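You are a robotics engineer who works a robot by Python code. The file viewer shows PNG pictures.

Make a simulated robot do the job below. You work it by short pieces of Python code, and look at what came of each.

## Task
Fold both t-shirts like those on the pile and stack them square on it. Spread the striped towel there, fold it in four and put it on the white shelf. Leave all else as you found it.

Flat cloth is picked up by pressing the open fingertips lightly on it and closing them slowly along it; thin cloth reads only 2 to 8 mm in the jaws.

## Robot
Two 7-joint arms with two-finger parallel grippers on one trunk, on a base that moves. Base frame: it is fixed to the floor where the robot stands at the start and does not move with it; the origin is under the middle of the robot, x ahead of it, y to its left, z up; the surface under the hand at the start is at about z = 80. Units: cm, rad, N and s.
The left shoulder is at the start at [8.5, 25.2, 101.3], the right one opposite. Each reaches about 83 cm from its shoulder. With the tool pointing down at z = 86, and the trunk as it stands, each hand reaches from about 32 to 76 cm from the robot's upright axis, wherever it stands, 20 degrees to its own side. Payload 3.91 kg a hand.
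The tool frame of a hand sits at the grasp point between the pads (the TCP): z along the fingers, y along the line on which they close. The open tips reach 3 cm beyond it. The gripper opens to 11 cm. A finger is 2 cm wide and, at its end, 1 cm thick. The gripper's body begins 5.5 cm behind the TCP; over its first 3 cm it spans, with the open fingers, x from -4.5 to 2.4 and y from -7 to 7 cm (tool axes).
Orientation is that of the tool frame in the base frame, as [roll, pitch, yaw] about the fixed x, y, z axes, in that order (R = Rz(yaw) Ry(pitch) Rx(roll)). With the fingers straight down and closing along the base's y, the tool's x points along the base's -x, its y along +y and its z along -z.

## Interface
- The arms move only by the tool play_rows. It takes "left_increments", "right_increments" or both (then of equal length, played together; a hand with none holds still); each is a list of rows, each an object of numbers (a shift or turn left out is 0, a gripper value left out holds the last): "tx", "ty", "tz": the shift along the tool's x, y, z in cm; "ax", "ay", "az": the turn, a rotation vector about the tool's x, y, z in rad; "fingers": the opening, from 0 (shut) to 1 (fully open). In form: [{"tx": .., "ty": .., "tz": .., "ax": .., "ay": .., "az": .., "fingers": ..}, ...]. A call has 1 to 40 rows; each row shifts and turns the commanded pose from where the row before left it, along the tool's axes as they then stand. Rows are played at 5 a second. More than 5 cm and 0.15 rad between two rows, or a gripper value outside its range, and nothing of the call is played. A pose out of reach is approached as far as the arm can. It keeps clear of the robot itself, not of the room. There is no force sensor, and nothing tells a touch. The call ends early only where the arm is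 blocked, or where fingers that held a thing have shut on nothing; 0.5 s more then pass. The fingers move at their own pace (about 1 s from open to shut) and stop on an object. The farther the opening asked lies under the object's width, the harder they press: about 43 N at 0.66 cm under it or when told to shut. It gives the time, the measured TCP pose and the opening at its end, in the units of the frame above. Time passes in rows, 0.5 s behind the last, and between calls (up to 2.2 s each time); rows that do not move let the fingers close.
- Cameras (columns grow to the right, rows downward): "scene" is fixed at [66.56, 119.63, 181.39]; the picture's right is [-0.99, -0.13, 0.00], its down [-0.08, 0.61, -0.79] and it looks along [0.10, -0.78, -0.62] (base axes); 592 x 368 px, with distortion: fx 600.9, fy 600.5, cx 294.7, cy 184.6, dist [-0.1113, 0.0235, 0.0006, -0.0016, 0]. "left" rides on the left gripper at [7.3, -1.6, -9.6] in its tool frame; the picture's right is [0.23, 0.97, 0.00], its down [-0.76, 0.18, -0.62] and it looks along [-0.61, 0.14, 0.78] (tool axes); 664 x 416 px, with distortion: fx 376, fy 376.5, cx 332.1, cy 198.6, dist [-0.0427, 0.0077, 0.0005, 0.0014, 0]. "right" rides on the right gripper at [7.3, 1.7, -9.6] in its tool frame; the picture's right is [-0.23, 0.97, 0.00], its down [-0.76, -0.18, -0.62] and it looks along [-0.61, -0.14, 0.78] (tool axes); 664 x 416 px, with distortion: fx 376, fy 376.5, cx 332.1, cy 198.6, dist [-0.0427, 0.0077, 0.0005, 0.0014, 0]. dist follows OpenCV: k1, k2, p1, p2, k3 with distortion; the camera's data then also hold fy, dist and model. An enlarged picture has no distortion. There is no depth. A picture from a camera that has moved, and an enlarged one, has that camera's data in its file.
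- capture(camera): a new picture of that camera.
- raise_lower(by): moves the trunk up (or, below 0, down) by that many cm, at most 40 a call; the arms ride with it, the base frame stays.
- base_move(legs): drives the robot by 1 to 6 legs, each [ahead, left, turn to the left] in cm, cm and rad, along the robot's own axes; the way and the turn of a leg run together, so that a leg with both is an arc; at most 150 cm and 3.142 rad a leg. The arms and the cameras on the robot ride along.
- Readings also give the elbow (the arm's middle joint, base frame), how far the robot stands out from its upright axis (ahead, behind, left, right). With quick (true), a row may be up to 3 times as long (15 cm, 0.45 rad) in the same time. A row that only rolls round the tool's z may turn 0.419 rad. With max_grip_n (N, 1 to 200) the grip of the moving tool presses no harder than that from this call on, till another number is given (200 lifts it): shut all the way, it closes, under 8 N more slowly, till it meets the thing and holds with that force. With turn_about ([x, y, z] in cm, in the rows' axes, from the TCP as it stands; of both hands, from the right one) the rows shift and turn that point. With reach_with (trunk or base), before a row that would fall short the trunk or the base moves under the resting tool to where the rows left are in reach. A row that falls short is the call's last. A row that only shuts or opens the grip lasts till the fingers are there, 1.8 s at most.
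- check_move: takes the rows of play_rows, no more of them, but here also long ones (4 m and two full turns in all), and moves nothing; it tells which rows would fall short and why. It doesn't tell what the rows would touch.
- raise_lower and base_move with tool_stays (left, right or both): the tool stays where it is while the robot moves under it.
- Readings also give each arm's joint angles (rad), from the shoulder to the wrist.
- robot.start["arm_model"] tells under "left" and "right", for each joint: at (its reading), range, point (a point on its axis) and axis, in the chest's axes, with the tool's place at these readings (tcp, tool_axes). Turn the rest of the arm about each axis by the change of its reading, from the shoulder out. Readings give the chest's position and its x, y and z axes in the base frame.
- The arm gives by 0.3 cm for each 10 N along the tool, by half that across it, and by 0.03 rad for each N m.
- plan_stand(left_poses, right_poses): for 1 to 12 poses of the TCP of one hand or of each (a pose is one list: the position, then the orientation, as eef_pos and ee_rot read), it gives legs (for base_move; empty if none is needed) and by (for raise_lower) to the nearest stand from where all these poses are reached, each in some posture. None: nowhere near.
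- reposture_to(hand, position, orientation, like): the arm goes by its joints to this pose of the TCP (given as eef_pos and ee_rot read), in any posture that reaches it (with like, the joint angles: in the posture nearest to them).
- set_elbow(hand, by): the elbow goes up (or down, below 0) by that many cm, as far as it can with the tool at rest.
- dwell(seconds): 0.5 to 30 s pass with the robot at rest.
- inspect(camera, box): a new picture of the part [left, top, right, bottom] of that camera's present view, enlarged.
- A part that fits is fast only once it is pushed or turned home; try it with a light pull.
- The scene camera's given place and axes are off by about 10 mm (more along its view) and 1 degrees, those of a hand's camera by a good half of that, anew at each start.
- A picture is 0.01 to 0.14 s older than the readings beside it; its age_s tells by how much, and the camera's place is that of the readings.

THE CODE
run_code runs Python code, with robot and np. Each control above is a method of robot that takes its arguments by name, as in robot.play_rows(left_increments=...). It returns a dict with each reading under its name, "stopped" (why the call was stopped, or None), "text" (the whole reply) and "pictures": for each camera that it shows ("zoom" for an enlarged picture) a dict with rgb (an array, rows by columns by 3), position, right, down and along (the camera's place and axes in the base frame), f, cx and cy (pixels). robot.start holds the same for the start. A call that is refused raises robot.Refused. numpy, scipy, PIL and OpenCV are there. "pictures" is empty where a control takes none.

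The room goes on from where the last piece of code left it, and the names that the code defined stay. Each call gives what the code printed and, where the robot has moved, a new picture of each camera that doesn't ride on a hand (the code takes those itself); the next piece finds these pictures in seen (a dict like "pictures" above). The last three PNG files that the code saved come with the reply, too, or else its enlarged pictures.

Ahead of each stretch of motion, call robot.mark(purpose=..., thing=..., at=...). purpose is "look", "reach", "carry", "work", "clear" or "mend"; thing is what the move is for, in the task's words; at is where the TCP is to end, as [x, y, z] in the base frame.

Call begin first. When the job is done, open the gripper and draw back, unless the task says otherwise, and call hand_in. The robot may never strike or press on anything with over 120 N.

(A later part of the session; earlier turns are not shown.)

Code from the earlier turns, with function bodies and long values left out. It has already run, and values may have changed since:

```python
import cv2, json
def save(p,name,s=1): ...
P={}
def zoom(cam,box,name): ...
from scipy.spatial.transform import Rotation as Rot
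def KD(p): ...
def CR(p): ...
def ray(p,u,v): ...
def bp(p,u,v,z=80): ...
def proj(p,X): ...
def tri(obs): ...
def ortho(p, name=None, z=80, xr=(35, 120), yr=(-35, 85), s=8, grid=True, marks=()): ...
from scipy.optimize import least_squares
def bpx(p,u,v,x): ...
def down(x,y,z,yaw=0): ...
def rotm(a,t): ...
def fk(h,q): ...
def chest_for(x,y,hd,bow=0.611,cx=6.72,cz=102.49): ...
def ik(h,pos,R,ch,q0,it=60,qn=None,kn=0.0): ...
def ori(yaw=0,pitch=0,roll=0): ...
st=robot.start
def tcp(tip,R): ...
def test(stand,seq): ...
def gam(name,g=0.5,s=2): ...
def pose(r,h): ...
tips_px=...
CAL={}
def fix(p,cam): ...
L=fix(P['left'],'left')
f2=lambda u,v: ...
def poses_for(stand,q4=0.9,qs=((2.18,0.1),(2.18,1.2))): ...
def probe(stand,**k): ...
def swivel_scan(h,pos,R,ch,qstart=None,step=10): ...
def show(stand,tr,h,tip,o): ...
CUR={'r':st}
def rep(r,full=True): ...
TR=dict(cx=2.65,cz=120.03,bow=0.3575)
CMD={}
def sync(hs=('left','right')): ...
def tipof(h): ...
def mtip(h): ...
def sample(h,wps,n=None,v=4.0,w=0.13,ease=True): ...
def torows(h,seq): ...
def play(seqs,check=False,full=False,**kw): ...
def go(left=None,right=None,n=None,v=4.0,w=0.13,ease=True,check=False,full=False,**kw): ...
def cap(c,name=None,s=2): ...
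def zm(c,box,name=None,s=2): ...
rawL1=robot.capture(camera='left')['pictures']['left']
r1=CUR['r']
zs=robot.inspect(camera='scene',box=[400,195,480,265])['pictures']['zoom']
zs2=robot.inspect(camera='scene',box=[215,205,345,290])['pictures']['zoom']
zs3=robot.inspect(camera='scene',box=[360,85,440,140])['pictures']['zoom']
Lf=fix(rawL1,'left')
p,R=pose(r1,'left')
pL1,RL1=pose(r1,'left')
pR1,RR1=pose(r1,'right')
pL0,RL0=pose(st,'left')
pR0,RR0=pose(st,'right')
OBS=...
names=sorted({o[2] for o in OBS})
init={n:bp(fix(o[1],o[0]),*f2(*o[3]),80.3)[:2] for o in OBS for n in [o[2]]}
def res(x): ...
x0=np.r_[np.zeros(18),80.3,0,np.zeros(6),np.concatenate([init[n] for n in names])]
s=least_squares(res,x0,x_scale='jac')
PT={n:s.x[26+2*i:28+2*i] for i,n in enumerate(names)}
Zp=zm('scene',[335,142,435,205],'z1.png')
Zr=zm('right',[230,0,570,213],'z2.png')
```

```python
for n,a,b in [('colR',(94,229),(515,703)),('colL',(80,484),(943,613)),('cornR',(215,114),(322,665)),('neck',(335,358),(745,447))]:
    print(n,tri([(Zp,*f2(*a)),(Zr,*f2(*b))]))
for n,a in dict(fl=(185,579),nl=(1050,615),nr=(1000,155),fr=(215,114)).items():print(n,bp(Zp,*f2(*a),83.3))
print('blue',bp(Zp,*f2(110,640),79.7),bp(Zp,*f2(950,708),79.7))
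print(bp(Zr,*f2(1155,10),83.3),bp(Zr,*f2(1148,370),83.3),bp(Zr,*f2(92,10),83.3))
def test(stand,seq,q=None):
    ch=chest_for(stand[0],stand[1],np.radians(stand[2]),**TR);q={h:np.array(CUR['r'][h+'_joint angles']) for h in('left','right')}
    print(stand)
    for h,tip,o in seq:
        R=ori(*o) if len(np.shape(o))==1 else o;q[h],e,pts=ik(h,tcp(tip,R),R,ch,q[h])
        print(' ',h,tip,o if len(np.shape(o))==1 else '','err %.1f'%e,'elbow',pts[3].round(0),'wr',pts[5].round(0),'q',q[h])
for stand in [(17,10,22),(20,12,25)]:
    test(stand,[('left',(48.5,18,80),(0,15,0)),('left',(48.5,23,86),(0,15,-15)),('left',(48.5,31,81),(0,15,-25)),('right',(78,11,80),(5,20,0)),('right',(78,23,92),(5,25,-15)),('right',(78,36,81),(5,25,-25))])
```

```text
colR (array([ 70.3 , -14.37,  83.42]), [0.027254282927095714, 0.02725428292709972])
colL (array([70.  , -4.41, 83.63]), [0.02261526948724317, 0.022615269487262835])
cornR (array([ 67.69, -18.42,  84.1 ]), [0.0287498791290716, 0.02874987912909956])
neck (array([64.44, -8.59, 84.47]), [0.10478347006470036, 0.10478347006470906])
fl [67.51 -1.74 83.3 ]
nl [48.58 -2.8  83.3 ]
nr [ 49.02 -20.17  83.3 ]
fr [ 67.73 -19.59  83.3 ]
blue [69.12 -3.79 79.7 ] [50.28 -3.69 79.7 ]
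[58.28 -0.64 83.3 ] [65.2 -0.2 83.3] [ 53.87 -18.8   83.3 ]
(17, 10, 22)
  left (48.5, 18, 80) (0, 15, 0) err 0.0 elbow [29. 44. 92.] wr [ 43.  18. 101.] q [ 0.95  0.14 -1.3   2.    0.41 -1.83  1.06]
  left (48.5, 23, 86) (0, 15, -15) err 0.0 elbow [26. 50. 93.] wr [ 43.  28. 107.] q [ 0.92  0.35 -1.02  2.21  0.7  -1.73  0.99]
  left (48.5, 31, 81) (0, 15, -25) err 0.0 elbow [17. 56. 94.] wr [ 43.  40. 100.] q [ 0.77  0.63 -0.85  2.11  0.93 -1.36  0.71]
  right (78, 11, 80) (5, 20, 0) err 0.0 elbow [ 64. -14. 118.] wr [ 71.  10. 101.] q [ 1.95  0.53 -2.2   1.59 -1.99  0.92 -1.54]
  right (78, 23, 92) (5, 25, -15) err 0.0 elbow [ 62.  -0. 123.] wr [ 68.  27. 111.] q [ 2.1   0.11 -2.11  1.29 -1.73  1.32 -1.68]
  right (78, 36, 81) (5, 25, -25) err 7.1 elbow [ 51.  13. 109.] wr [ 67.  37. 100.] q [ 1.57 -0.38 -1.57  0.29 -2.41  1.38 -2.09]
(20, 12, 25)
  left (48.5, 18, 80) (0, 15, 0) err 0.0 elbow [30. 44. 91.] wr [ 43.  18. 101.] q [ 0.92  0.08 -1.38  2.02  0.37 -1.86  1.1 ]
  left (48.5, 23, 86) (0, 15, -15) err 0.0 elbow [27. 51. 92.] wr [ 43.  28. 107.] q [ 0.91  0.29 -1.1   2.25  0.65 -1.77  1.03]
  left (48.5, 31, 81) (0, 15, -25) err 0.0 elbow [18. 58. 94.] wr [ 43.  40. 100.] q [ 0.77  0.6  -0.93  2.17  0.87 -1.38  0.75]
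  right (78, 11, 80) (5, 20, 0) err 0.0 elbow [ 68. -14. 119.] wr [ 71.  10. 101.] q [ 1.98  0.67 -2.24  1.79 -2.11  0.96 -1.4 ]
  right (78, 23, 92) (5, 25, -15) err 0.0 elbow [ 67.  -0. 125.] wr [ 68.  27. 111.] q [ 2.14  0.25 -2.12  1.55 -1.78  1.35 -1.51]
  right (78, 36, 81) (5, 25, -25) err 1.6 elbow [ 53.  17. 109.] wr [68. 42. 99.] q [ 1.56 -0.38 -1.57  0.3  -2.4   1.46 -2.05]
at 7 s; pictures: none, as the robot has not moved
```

```python
def base_to(x,y,hd,stay=None):
    bx,by,bh=CUR['r']['robot x, y, heading'];th=np.radians(hd)-bh
    d=rotm([0,0,1],-(bh+th/2))[:2,:2]@np.array([x-bx,y-by])/np.sinc(th/2/np.pi)
    kw={'tool_stays':stay} if stay else {}
    r=robot.base_move(legs=[[float(d[0]),float(d[1]),float(th)]],**kw);rep(r)
    if r.get('stopped'):print(r['text'])
    sync();return r
robot.mark(purpose='reach',thing='red t-shirt, right sleeve',at=[78,10,83])
go(right=[((66,0,90),(0,18,0),0.31)],full=True)
base_to(22,12,26,'both')
pr=cap('right','right.png')
```

```text
l tcp [47.75, 18.97, 90.04] open 4.64 elb [24.69, 42.09, 98.89] q [1.052, 0.597, -0.827, 1.976, 0.731, -1.789, 0.925]
r tcp [65.06, 0.04, 93.11] open 3.43 elb [37.71, -20.72, 118.9] q [1.934, -0.051, -1.957, 0.857, -1.573, 1.096, -2.176]
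t 9.1 base [0.17, -0.09, -0.002] chest [2.67, -0.03, 120.28] [0.939, 0.0, -0.3438] out [67.0, 28.0, 50.0, 31.0] [-45.3, 6.1]
  dev right [-0.01  0.04  0.26]
l tcp [48.77, 18.93, 89.98] open 4.64 elb [35.2, 45.3, 94.91] q [1.066, 0.126, -1.307, 2.176, 0.576, -2.011, 1.201]
r tcp [65.96, -0.22, 93.04] open 3.43 elb [63.2, -27.61, 124.81] q [2.279, 0.979, -2.318, 2.402, -2.103, 1.22, -1.211]
t 14.4 base [20.52, 10.68, 0.397] chest [23.13, 11.41, 120.3] [0.8646, 0.3665, -0.3439] out [40.0, 28.0, 34.0, 59.0] [-45.3, 6.1]
at 14 s; pictures: scene, right.png
```

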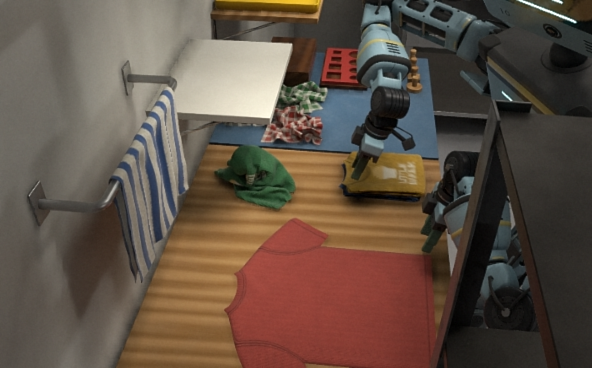

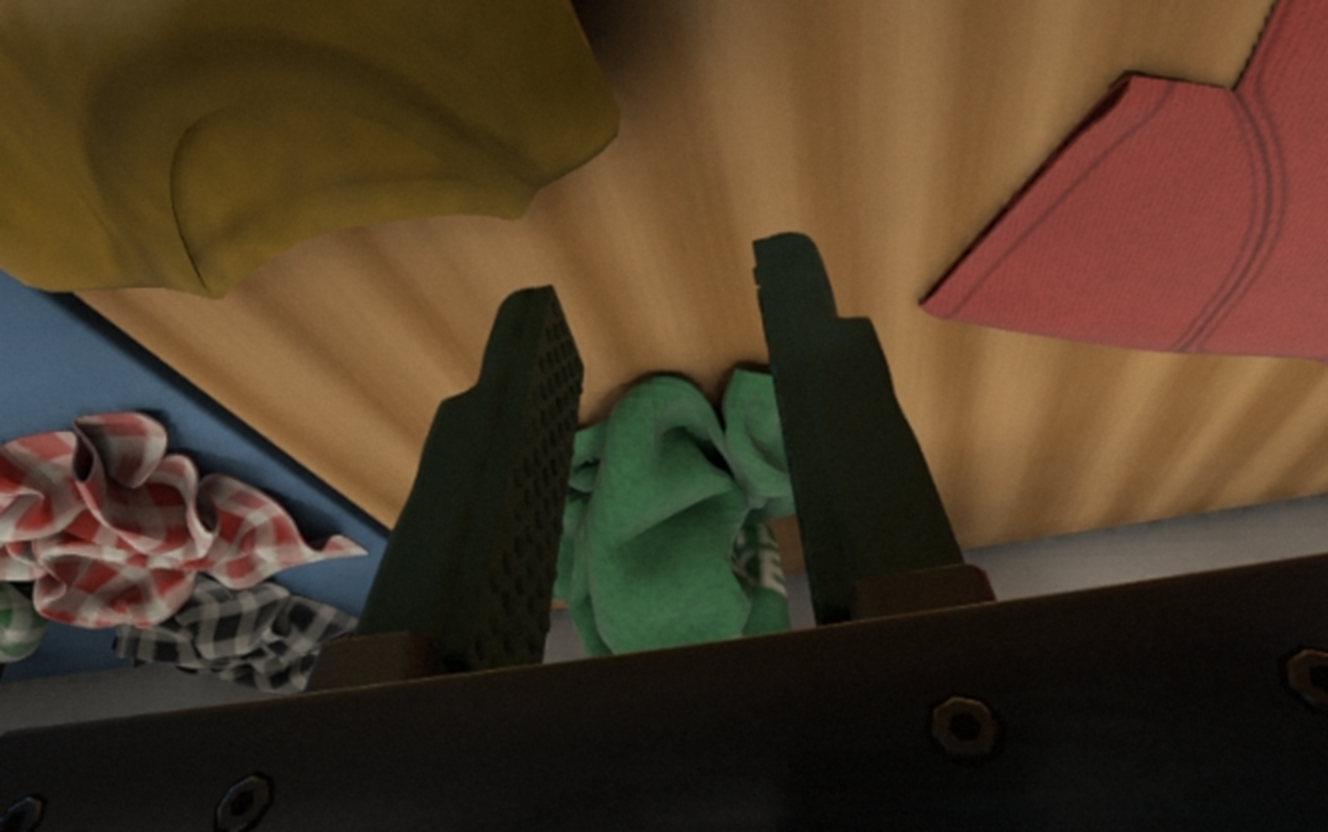

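```python
print(CUR['r']['text'][:300])
ZT=79.9
for n,uv in dict(tipR=(919,301),slR=(1128,74),pitR=(1235,92)).items():print(n,bp(pr,*f2(*uv),ZT),PT[n])
pl=cap('left','left.png')
def chk(**W):
    # long rows, check only
    args={}
    for h,wps in W.items():
        seq=[]
        for tp,o in wps:
            R=ori(*o) if len(np.shape(o))==1 else o;seq.append((tcp(tp,R),R,CMD[h][2]))
        args[h+'_increments']=torows(h,seq)
    t=robot.check_move(**args)['text'];print(t);return t
chk(left=[((48.5,18,80),(0,15,0)),((48.5,23,85),(0,15,-10)),((48.5,29,81),(0,15,-20))],right=[((78.5,10,80),(0,20,0)),((78.5,23,89),(0,25,-5)),((78.5,35,81.5),(0,28,-10))])
chk(left=[((48.5,18,80),(0,15,0)),((48.5,23,85),(0,15,-10)),((48.5,29,81),(0,15,-20))],right=[((78.5,10,80),(0,20,0)),((78.5,23,89),(0,25,-5)),((78.5,35,81.5),(0,28,-20))])
```

```text
clock: 14.4
left_eef_pos: [48.77, 18.93, 89.98]
left_ee_rot: [3.136, 0.26, 3.135]
left_opening: 4.64
left_joint angles: [1.066, 0.126, -1.307, 2.176, 0.576, -2.011, 1.201]
left_elbow: [35.2, 45.3, 94.91]
right_eef_pos: [65.96, -0.22, 93.04]
right_ee_rot: [3.14, 0.32, 3.135]
right_opening: 3.43
right
tipR [81.7   7.98 79.9 ] [81.08  6.17]
slR [72.57 13.84 79.9 ] [72.15 12.02]
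pitR [74.19 17.55 79.9 ] [73.62 15.51]
every row is in reach
right hand would fall short: row 3 (row 3: the arm would meet the robot's body; short by 2.3 cm and 0.035 rad; the last pose is in reach with the trunk moved by -5.0 cm; with reach_with the robot looks for a place from which the rows are in reach)
at 14 s; pictures: scene, left.png
```

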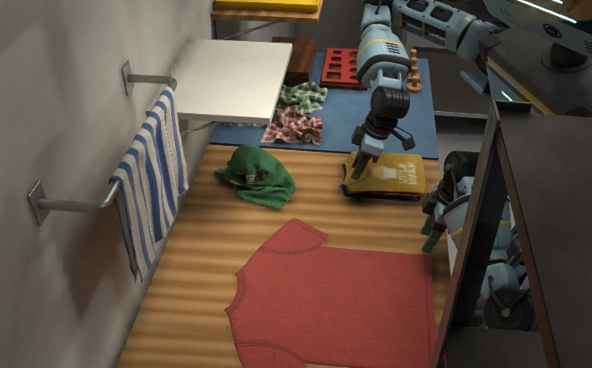

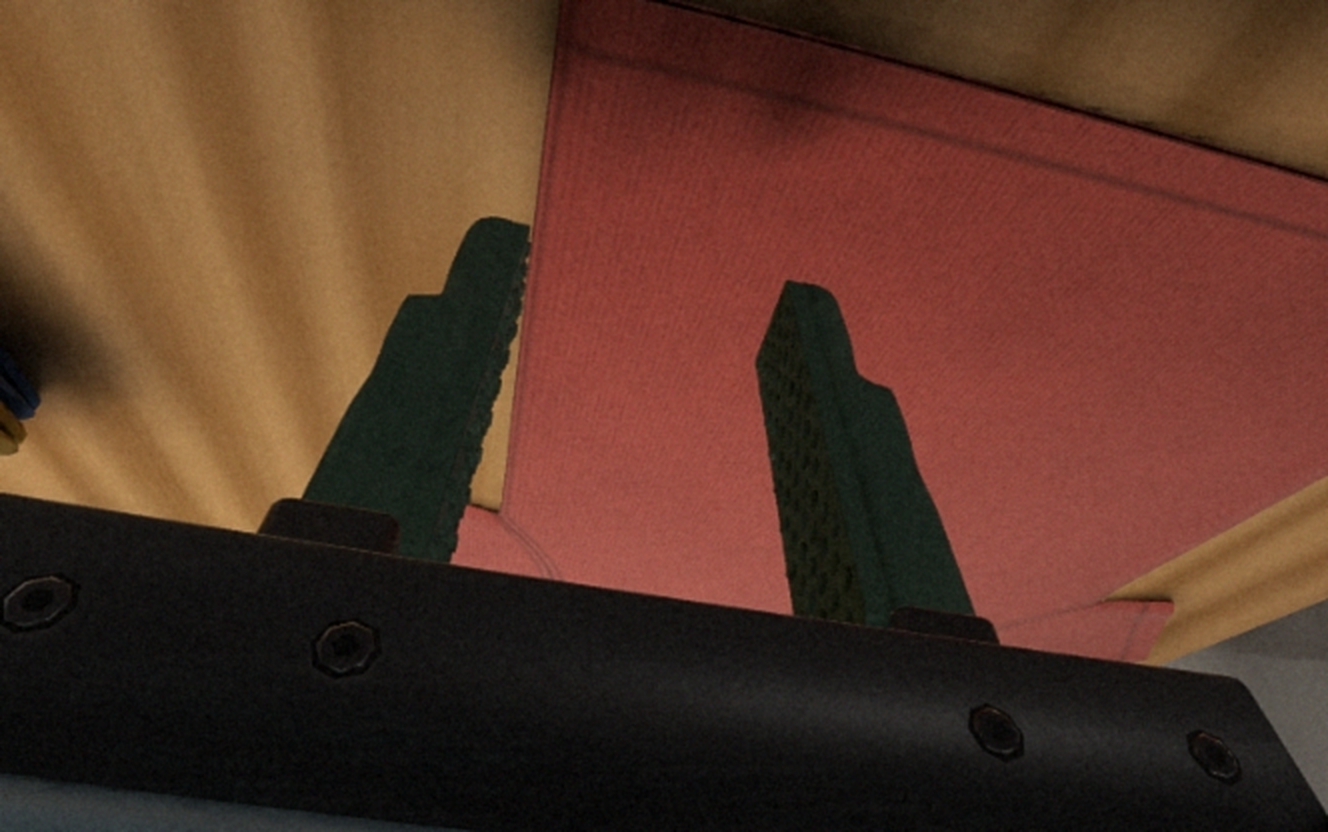

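```python
def rawz(c,box,name=None):
    p=robot.inspect(camera=c,box=box)['pictures']['zoom']
    if name:save(p,name,2)
    return p
rawR2=robot.capture(camera='right')['pictures']['right'];rawL2=robot.capture(camera='left')['pictures']['left'];r2=CUR['r']
zs4=rawz('scene',[330,135,420,200],'z1.png');zs5=rawz('scene',[395,205,475,265],'z2.png')
print(bp(pr,*f2(217,297),83.4),bp(pr,*f2(520,219),83.6),bp(pr,*f2(620,132),84))
print(bp(pl,*f2(501,512),ZT),bp(pl,*f2(1108,600),ZT),bp(pl,*f2(558,30),ZT),bp(pl,*f2(800,44),ZT))
S=cap('scene')
for h,Z in(('right',zs4),('left',zs5)):
    p,R=pose(r2,h);o=r2[h+'_opening']/2
    print(h,proj(fix(Z,'scene'),[p+R@np.array([0,-o,3]),p+R@np.array([0,o+.8,3])])*2+.5)
```

```text
[ 70.01 -14.43  83.4 ] [69.68 -4.41 83.6 ] [67.43 -0.92 84.  ]
[74.32 15.38 79.9 ] [73.34 49.31 79.9 ] [48.52 15.89 79.9 ] [47.45 21.62 79.9 ]
right [[356.44 397.76]
 [345.97 514.62]]
left [[466.86 361.39]
 [478.9  565.48]]
at 14 s; pictures: z1.png, z2.png
```

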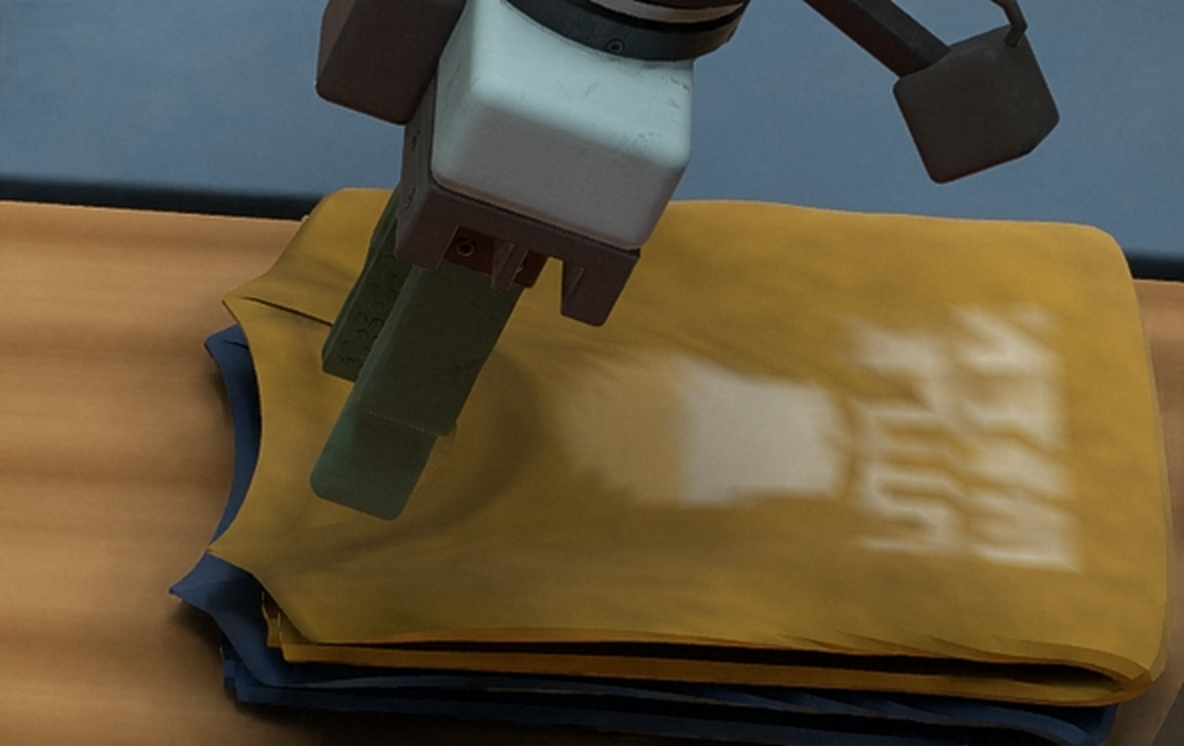

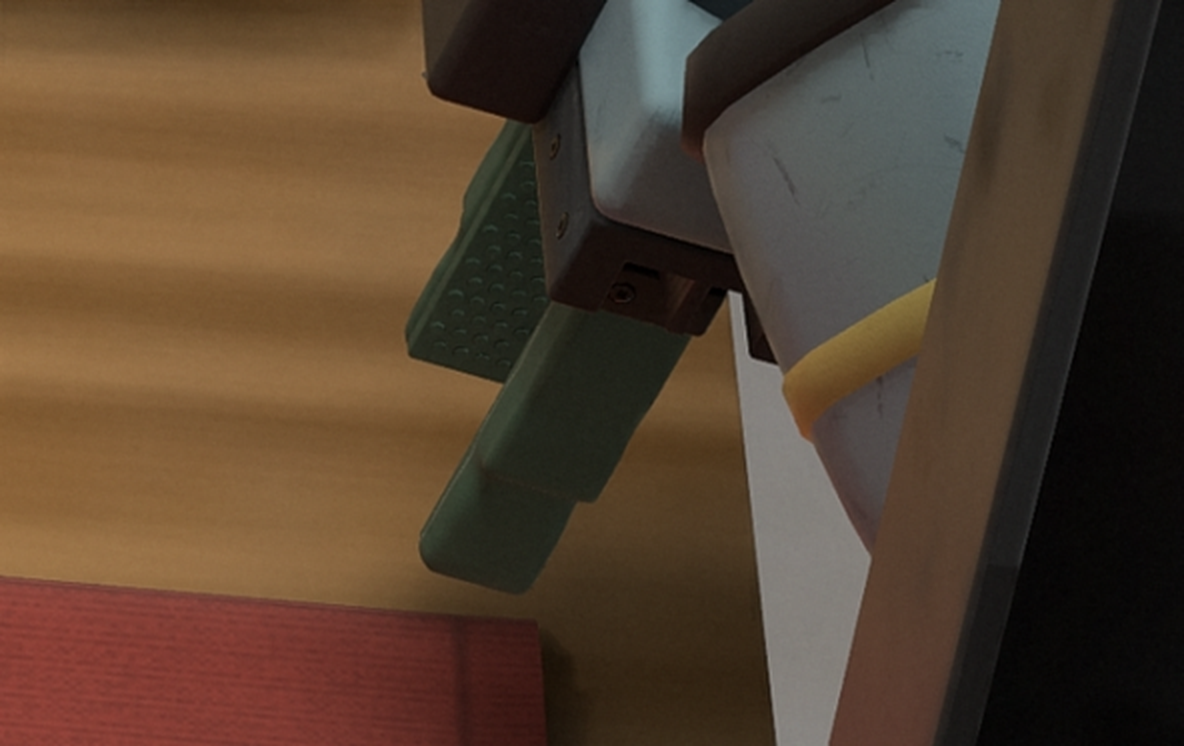

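```python
def unfix(p,cam):  # inverse of fix with the present CAL
    c=CAL[cam];M=Rot.from_rotvec(c[3:]).as_matrix().T@CR(p);q=dict(p);q['right'],q['down'],q['along']=M;q['position']=p['position']-M.T@c[:3];return q
rZp=unfix(Zp,'scene');rZr=unfix(Zr,'right')
VIEW={id(P['left']):0,id(rawL1):1,id(rawL2):2,id(P['right']):3,id(rZr):3,id(rawR2):4}
OBS2=OBS+[('right',rawR2,'tipR',(919,301),3),('right',rawR2,'slR',(1128,74),3),('right',rawR2,'pitR',(1235,92),3),('left',rawL2,'pitR',(501,512),3),('left',rawL2,'pitL',(1108,600),3),
 ('scene',rZp,'ycR',(94,229),6),('scene',rZp,'ycL',(80,484),6),('right',rZr,'ycR',(515,703),5),('right',rZr,'ycL',(943,613),5),('right',rawR2,'ycR',(217,297),3),('right',rawR2,'ycL',(520,219),3)]
names=sorted({o[2] for o in OBS2});init={o[2]:bp(fix(o[1],o[0]),*f2(*o[3]),83.5 if o[2][0]=='y' else 80.3) for o in OBS2}
pL2,RL2=pose(r2,'left');pR2,RR2=pose(r2,'right')
def res(x):
    CAL['left']=x[:6];CAL['right']=x[6:12];CAL['scene']=x[12:18];z=x[18];do=x[19];off=x[20:35].reshape(5,3);pts={n:x[35+3*i:38+3*i] for i,n in enumerate(names)};e=[]
    def add(cam,p,X,uv,s):e.extend((proj(fix(p,cam),X)[0]*2+.5-np.array(uv))/s)
    for cam,p,n,uv,s in OBS2:add(cam,p,pts[n]-(off[VIEW[id(p)]] if cam!='scene' else 0),uv,s)
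    for h,(p,R) in (('left',(pL0,RL0)),('right',(pR0,RR0))):
        for t,uv in tips_px[h]:add(h,P[h],p+R@(np.array(t)+[0,np.sign(t[1])*do,0]),uv,4)
    for t,uv in [((1,2.32,3),(786,281)),((-1,2.32,3),(756,362)),((1,-2.32,3),(528,226))]:add('left',rawL1,pL1+RL1@(np.array(t)+[0,np.sign(t[1])*do,0]),uv,4)
    for t,uv in [((1,-1.715,3),(552,286)),((-1,-1.715,3),(584,366)),((1,1.715,3),(753,241))]:add('right',rawR2,pR2+RR2@(np.array(t)+[0,np.sign(t[1])*do,0]),uv,4)
    add('scene',zs,off[1]+pL1+RL1@np.array([0,-2.32,3]),(470,421),8);add('scene',zs,off[1]+pL1+RL1@np.array([0,3.1,3]),(485,607),8)
    add('scene',zs5,off[2]+pL2+RL2@np.array([0,-2.32,3]),(462,371),8);add('scene',zs5,off[2]+pL2+RL2@np.array([0,3.1,3]),(471,581),8)
    add('scene',zs3,off[3]+pR1+RR1@np.array([0,6.3,3]),(535,595),8);add('scene',zs4,off[4]+pR2+RR2@np.array([0,2.5,3]),(353,508),8)
    e+=[(pts[n][2]-z)/.15 for n in names if n[0]!='y']
    return np.r_[e,x[:3]/.4,x[3:6]/.008,x[6:9]/.4,x[9:12]/.008,x[12:15]/1.,x[15:18]/.015,(z-80.3)/1,do/.2,x[20:35]/.25]
x0=np.r_[np.zeros(18),80.3,0,np.zeros(15),np.concatenate([init[n] for n in names])]
s=least_squares(res,x0,x_scale='jac');res(s.x)
print('cost',s.cost,'z',s.x[18],'do',s.x[19]);print({k:(v[:3],np.degrees(v[3:])) for k,v in CAL.items()});print(s.x[20:35].reshape(5,3))
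PT={n:s.x[35+3*i:38+3*i] for i,n in enumerate(names)};print(PT);print(s.fun[:94].round(1))
```

```text
cost 22.035047587348448 z 80.40852725607967 do 0.1400448373291293
{'left': (array([ 0.32, -0.21,  0.01]), array([ 0.69, -0.06,  0.44])), 'right': (array([ 0.17, -0.28,  0.75]), array([-0.12,  0.24,  0.02])), 'scene': (array([-0.29,  0.2 ,  0.53]), array([ 0.51, -0.38, -0.07]))}
[[ 0.01 -0.18  0.14]
 [ 0.12  0.42  0.25]
 [ 0.08  0.24 -0.02]
 [-0.14 -0.2  -0.16]
 [-0.09 -0.27 -0.19]]
{'colL': array([91.95, 38.61, 80.41]), 'colR': array([91.99, 28.03, 80.41]), 'hemL': array([47.28, 49.51, 80.41]), 'hemR': array([47.25, 16.41, 80.44]), 'pitL': array([73.29, 49.82, 80.36]), 'pitR': array([73.29, 16.25, 80.4 ]), 'slL': array([71.41, 52.72, 80.41]), 'slR': array([71.81, 12.8 , 80.44]), 'tipR': array([80.59,  7.25, 80.41]), 'ycL': array([69.81, -4.79, 83.21]), 'ycR': array([ 70.08, -14.73,  83.12])}
[-0.7  0.3  0.  -0.  -0.   1.2  0.9 -1.7 -0.  -0.   0.7 -0.3  0.2  0.3
 -0.8  1.3 -0.  -0.  -0.3  0.   0.4 -0.6 -0.1  0.2 -0.2  0.1  0.4  0.5
 -0.   0.   0.  -0.  -0.1  0.4 -0.1 -0.  -0.5 -0.6  0.8 -0.5 -0.6  0.9
  0.4 -0.3  0.1  0.2 -0.4 -0.1 -0.1 -0.3  0.5  0.   0.   0.3  0.2 -0.5
 -0.8  0.4  0.2 -0.   0.   0.3  0.7 -1.   0.4  0.1  0.4  0.1  0.4  1.4
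  0.2 -0.3 -0.4  0.1  0.  -0.6 -0.7 -1.  -0.5  0.8 -0.1 -0.4  0.2  0.7
  0.  -0.5 -0.3  0.2  0.1 -0.4  0.2 -0.  -1.1  0.1]
at 14 s; pictures: none, as the robot has not moved
```

```python
robot.mark(purpose='reach',thing='red t-shirt, right sleeve and hem corner',at=[77.7,11.3,83])
go(left=[((48.9,18.2,83.5),(0,15,0),0.31),((48.9,18.2,80.7),None,None)],right=[((77.5,10.3,85),(0,20,0),0.31),((78.7,11.3,80.8),None,None)],v=3.5)
for h in('left','right'):print(h,mtip(h))
go(left=[((48.9,18.2,80.25),None,None)],right=[((78.7,11.3,80.35),None,None)],n=2)
for h in('left','right'):print(h,mtip(h))
pl=cap('left','left.png');pr=cap('right','right.png')
```

```text
l tcp [48.15, 18.22, 83.59] open 3.45 elb [34.62, 47.11, 95.3] 
r tcp [77.66, 11.38, 83.64] open 3.43 elb [67.89, -14.39, 118.09] 
left [48.93 18.22 80.69]
right [78.67 11.38 80.82]
l tcp [48.14, 18.21, 83.45] open 3.45 elb [34.6, 47.11, 95.21] 
r tcp [77.67, 11.41, 83.51] open 3.43 elb [67.92, -14.4, 118.0] 
  dev left [0.02 0.01 0.3 ]
  dev right [-0.    0.11  0.34]
left [48.93 18.22 80.55]
right [78.7  11.42 80.69]
at 18 s; pictures: scene, left.png, right.png
```

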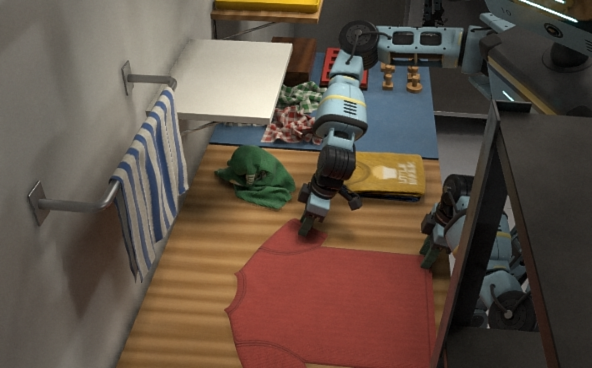

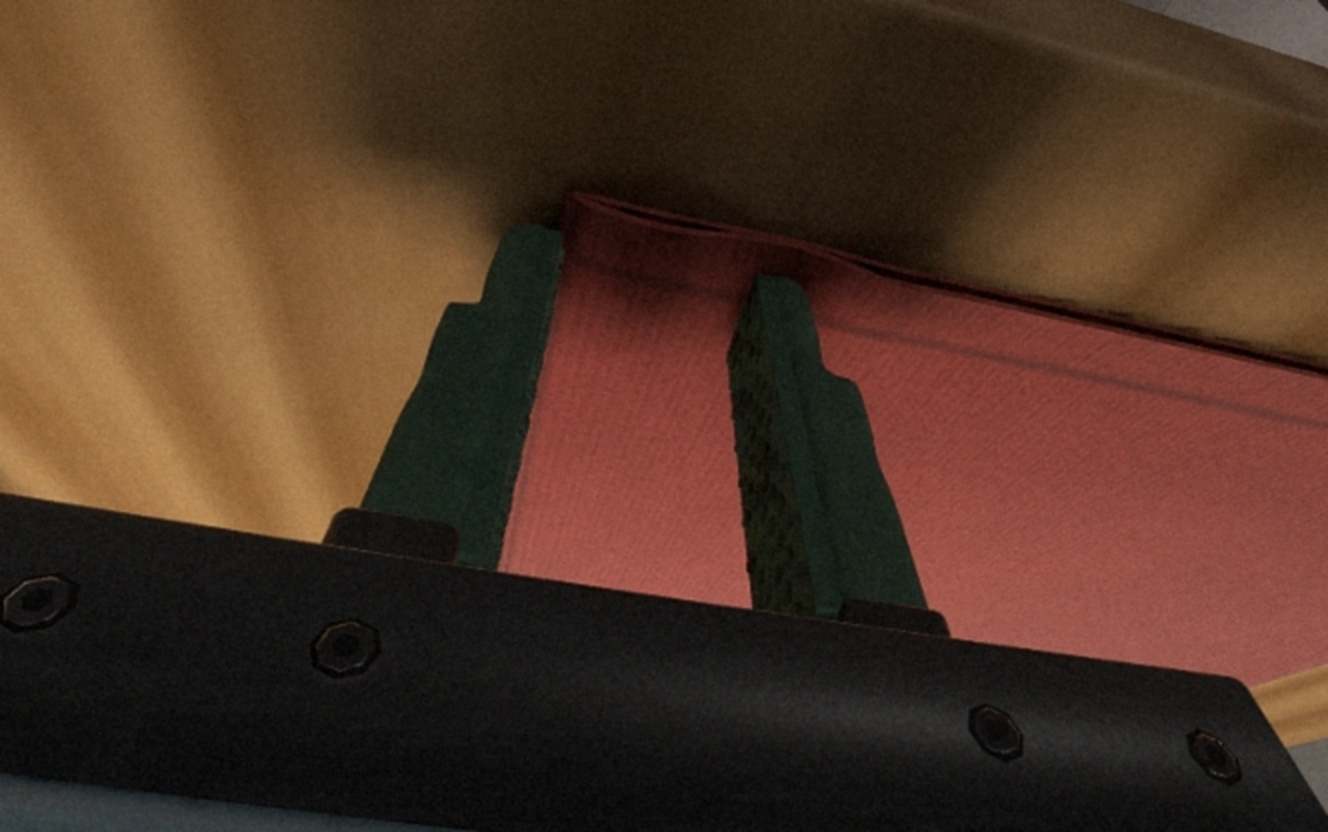

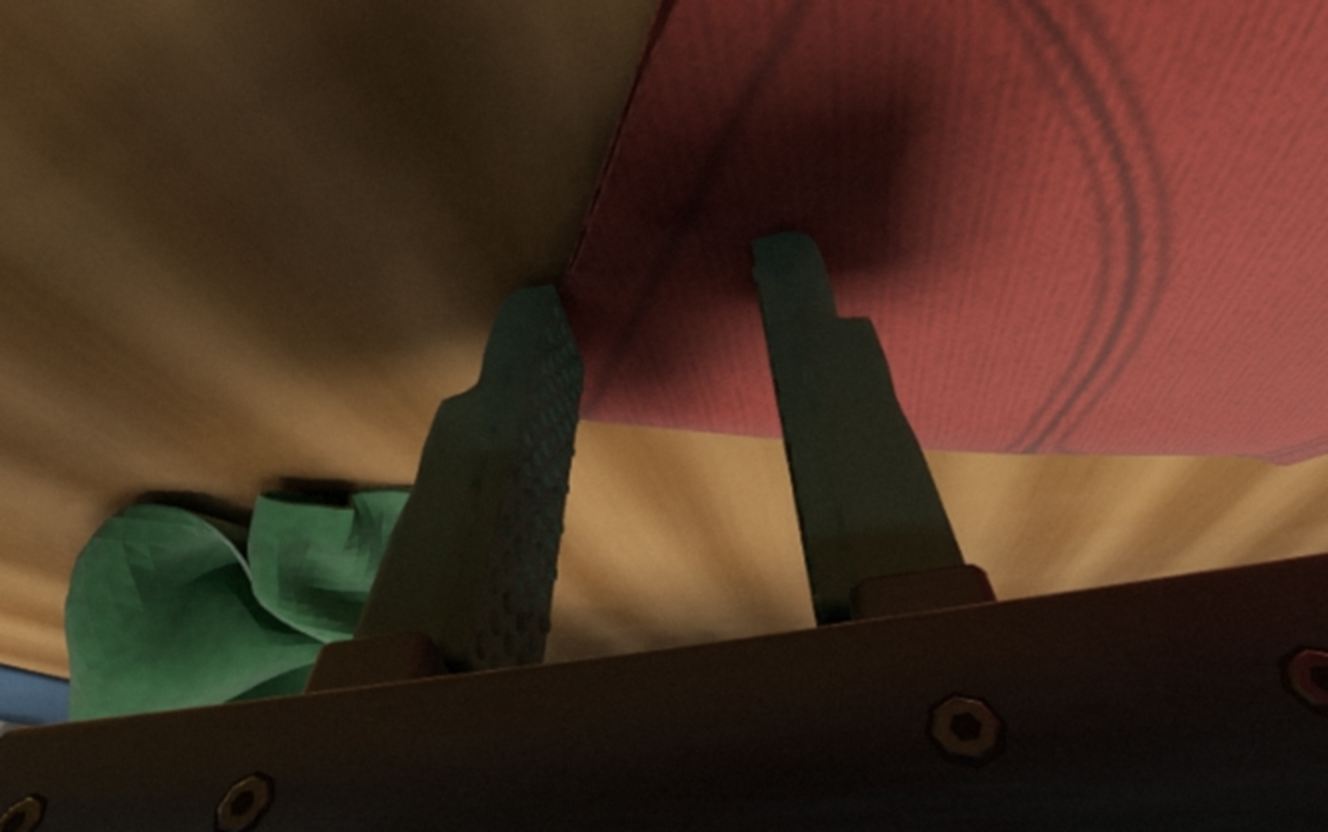

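```python
def pinch(shift,n=6,**kw):
    seqs={}
    for h,d in shift.items():
        p,R,f=CMD[h];d=np.array(d,float)
        seqs[h]=[(p+d*min(1,(i+1.5)/n),R,f*(1-(i+1)/n)) for i in range(n)]+[(p+d,R,0.)]*2
    return play(seqs,**kw)
robot.mark(purpose='work',thing='red t-shirt, pinch the right side',at=[77.7,12.8,83.3])
pinch({'left':(0,1.5,0.1),'right':(0,1.5,0.1)})
pl=cap('left','left.png');pr=cap('right','right.png')
```

```text
l tcp [48.08, 19.52, 83.48] open 0.46 elb [33.9, 48.41, 95.41] 
r tcp [77.64, 12.81, 83.53] open 0.26 elb [68.01, -13.18, 117.79] 
  dev left [-0.04 -0.18  0.23]
  dev right [-0.03  0.01  0.26]
at 20 s; pictures: scene, left.png, right.png
```

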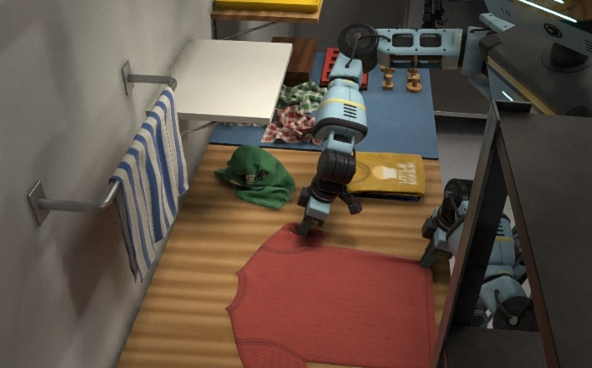

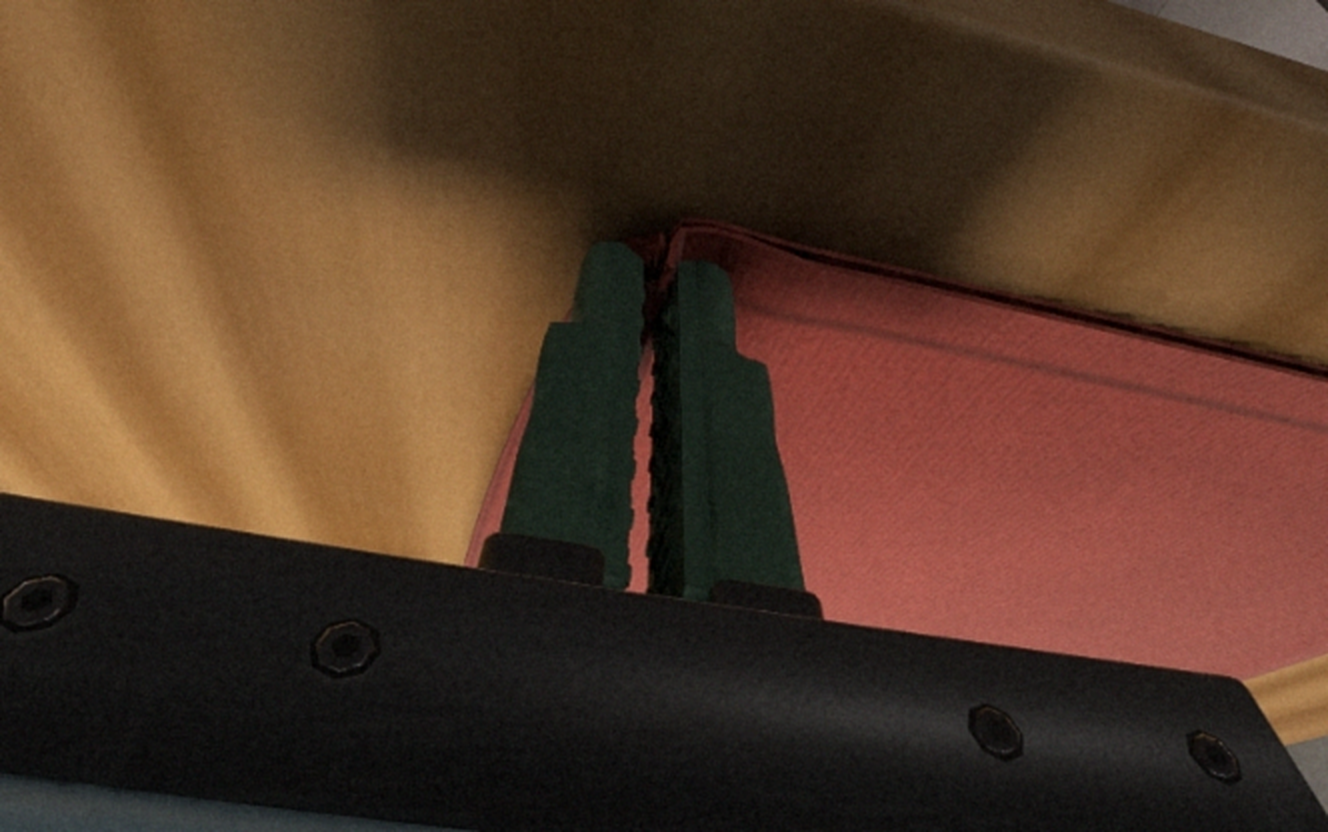

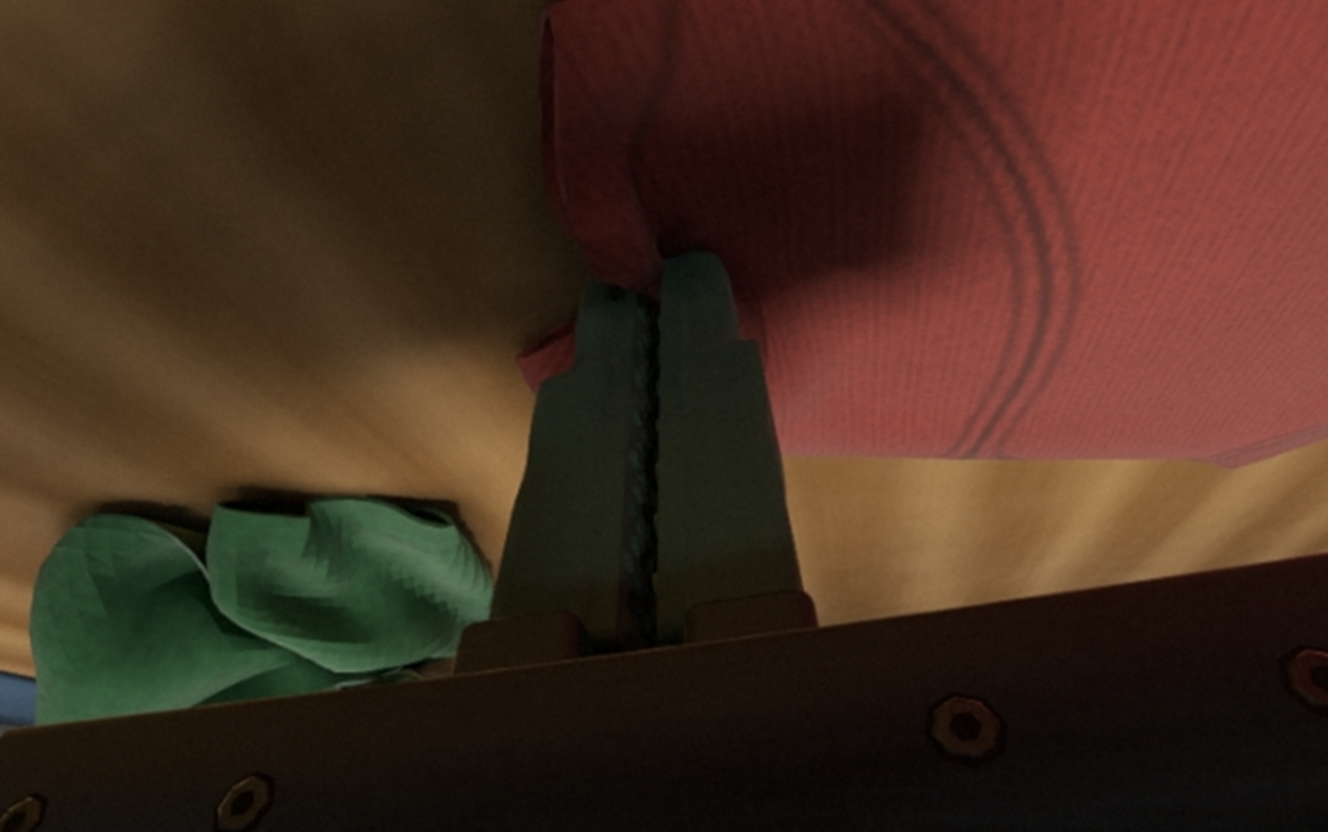

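```python
def mosaic(box,name=None,nx=2,ny=2):
    """sharp enlarged scene picture from tiles; returns a pinhole picture dict"""
    l,t,r_,b=box;tiles=[]
    for i in range(nx):
        for j in range(ny):
            bx=[l+(r_-l)*i/nx-3,t+(b-t)*j/ny-3,l+(r_-l)*(i+1)/nx+3,t+(b-t)*(j+1)/ny+3]
            bx=[int(max(0,bx[0])),int(max(0,bx[1])),int(min(592,bx[2])),int(min(368,bx[3]))]
            tiles.append(zm('scene',bx))
    f=min(x['f'] for x in tiles)
    ex=np.array([[(0-x['cx'])/x['f'],(0-x['cy'])/x['f'],(x['rgb'].shape[1]-1-x['cx'])/x['f'],(x['rgb'].shape[0]-1-x['cy'])/x['f']] for x in tiles])
    x0,y0=(l-294.7)/600.9*1.02,(t-184.6)/600.5*1.02;x1,y1=(r_-294.7)/600.9*1.02,(b-184.6)/600.5*1.02
    W=int((x1-x0)*f);H=int((y1-y0)*f);acc=np.zeros((H,W,3));ws=np.zeros((H,W))+1e-6
    jj,ii=np.meshgrid(np.arange(W),np.arange(H));S0=cap('scene');M=dict(tiles[0]);M.update(f=f,cx=-x0*f,cy=-y0*f)
    dirs=np.stack([x0+jj/f,y0+ii/f,np.ones_like(jj)],-1).reshape(-1,3)@CR(M)+M['position']
    uv=proj(S0,dirs).reshape(H,W,2).astype(np.float32);base=cv2.remap(S0['rgb'],uv[...,0],uv[...,1],cv2.INTER_LINEAR).astype(float)
    for x in tiles:
        u=((x0+jj/f)*x['f']+x['cx']).astype(np.float32);v=((y0+ii/f)*x['f']+x['cy']).astype(np.float32);h_,w_=x['rgb'].shape[:2]
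        wt=np.clip(np.minimum(np.minimum(u,w_-1-u),np.minimum(v,h_-1-v)),0,20)
        im=cv2.remap(x['rgb'],u,v,cv2.INTER_LINEAR).astype(float);m=wt>0
        if m.sum()>100: im*=base[m].mean(0)/im[m].mean(0)
        acc+=im*wt[...,None];ws+=wt
    out=np.where(ws[...,None]>0.01,acc/ws[...,None],base);M['rgb']=np.clip(out,0,255).astype(np.uint8)
    if name:save(M,name)
    return M
def arc(h,end,H,o0,o1,k=6):
    a=mtip(h);a[2]=max(a[2],80.5);end=np.array(end,float);w=[]
    for i in range(1,k+1):
        t=np.pi*i/k;s=(1-np.cos(t))/2;p=a+(end-a)*s;p[2]+=H*np.sin(t)
        w.append((p,tuple(np.array(o0)+(np.array(o1)-np.array(o0))*i/k),None,float(i)))
    return w
robot.mark(purpose='work',thing='red t-shirt, fold the right side in',at=[77.3,35.3,84.6])
go(left=arc('left',(48.9,27.6,81.9),3.2,(0,15,0),(0,15,-22)),right=arc('right',(78.7,34.8,82.2),8.0,(0,20,0),(0,28,-10)),n=16,full=True)
M=mosaic([210,190,450,368],'z1.png');pl=cap('left','left.png');pr=cap('right','right.png')
```

```text
l tcp [48.13, 28.77, 84.57] open 0.46 elb [23.7, 59.3, 97.88] q [0.988, 0.675, -1.21, 2.238, 0.838, -1.297, 1.007]
r tcp [77.28, 35.32, 84.81] open 0.26 elb [58.61, 11.29, 112.8] q [1.751, -0.265, -2.065, 0.668, -1.855, 1.253, -1.663]
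t 23.1 base [20.53, 10.69, 0.397] chest [23.14, 11.44, 120.28] [0.8645, 0.3664, -0.3442] out [64.0, 28.0, 51.0, 32.0] [-45.3, 6.1]
at 23 s; pictures: scene, z1.png, left.png, right.png
```

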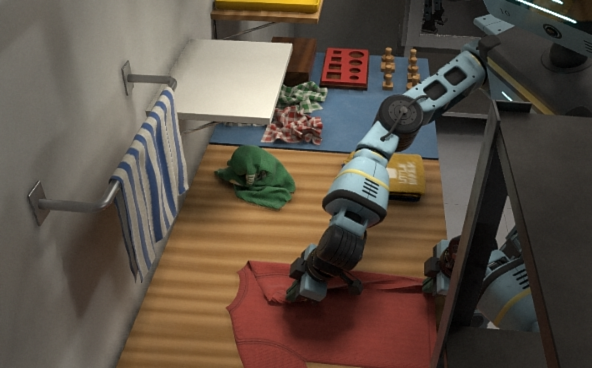

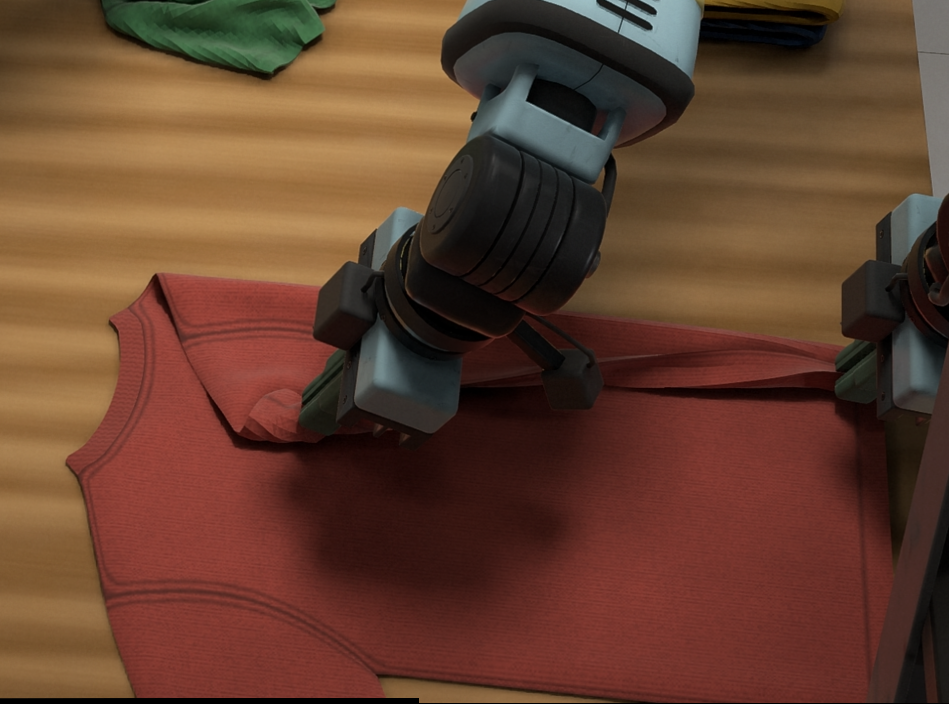

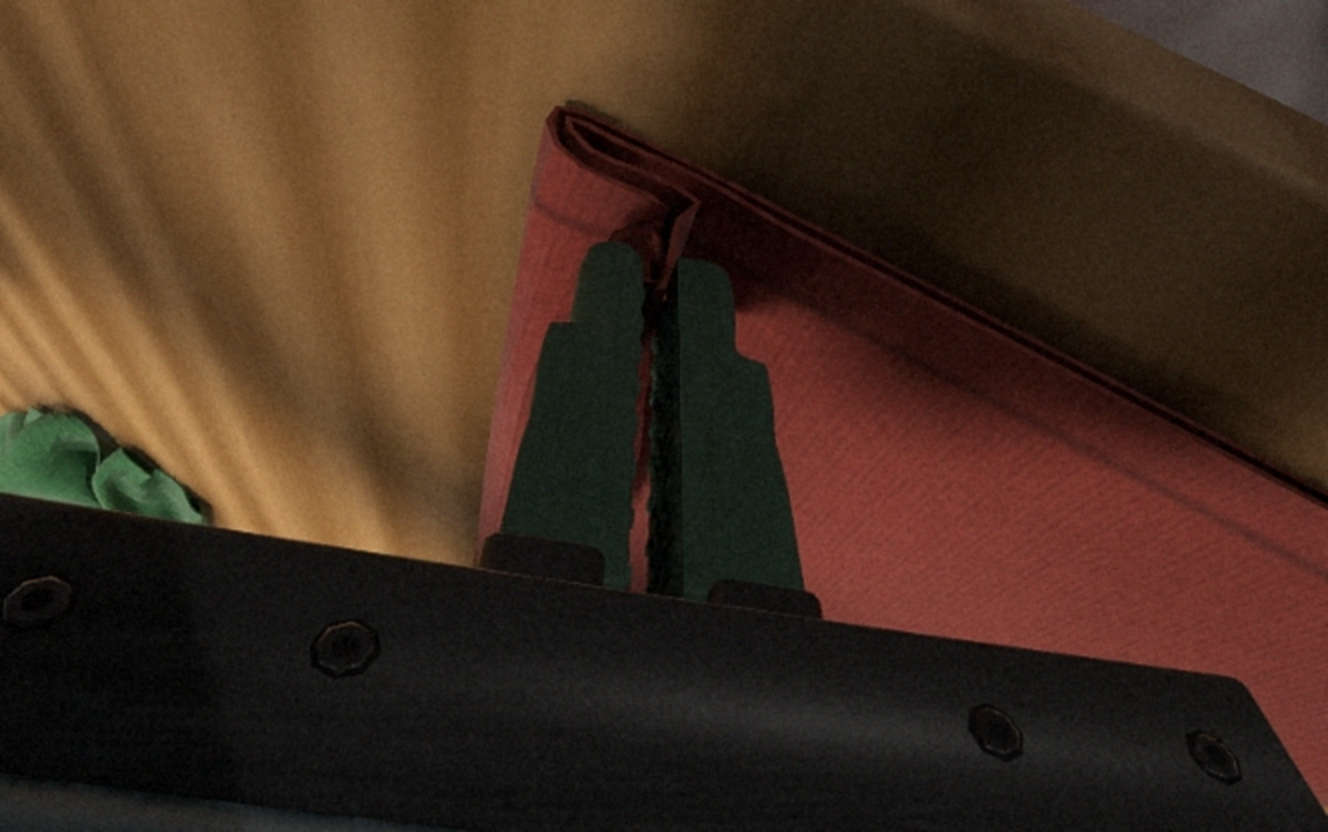

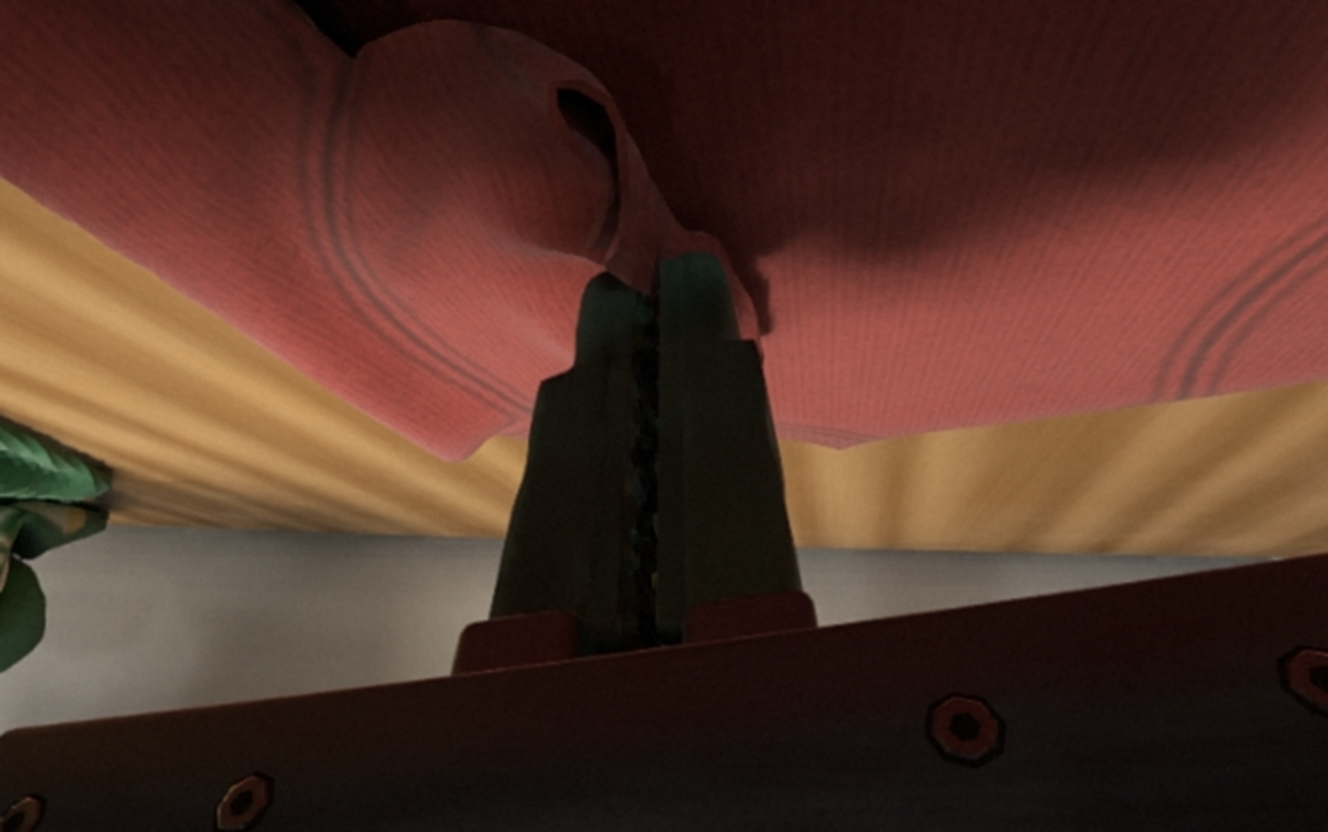

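```python
print('fold far',bp(M,158,274,81),'mid',bp(M,620,320,81),'near',bp(M,835,345,81),'colR',bp(M,110,321,80.6),'colL',bp(M,66,463,80.5),'pitL',bp(M,378,675,80.4),bp(pl,*f2(555,108),80.7))
robot.mark(purpose='clear',thing='red t-shirt, right side',at=[77.3,35.3,84.6])
go(left=[((48.9,28.0,81.7),None,0.25)],right=[((78.7,35.2,81.9),None,0.25)],n=3)
M=mosaic([210,230,450,368],'z1.png');pl=cap('left','left.png');pr=cap('right','right.png')
```

```text
fold far [89.23 24.05 81.  ] mid [61.91 24.25 81.  ] near [49.58 24.62 81.  ] colR [91.39 27.77 80.6 ] colL [91.69 38.36 80.5 ] pitL [73.23 49.59 80.4 ] [46.84 24.63 80.7 ]
l tcp [48.11, 29.1, 84.34] open 2.75 elb [23.5, 59.42, 98.01] 
r tcp [77.32, 35.74, 84.53] open 2.75 elb [57.9, 11.91, 112.3]
at 24 s; pictures: scene, z1.png, left.png, right.png
```

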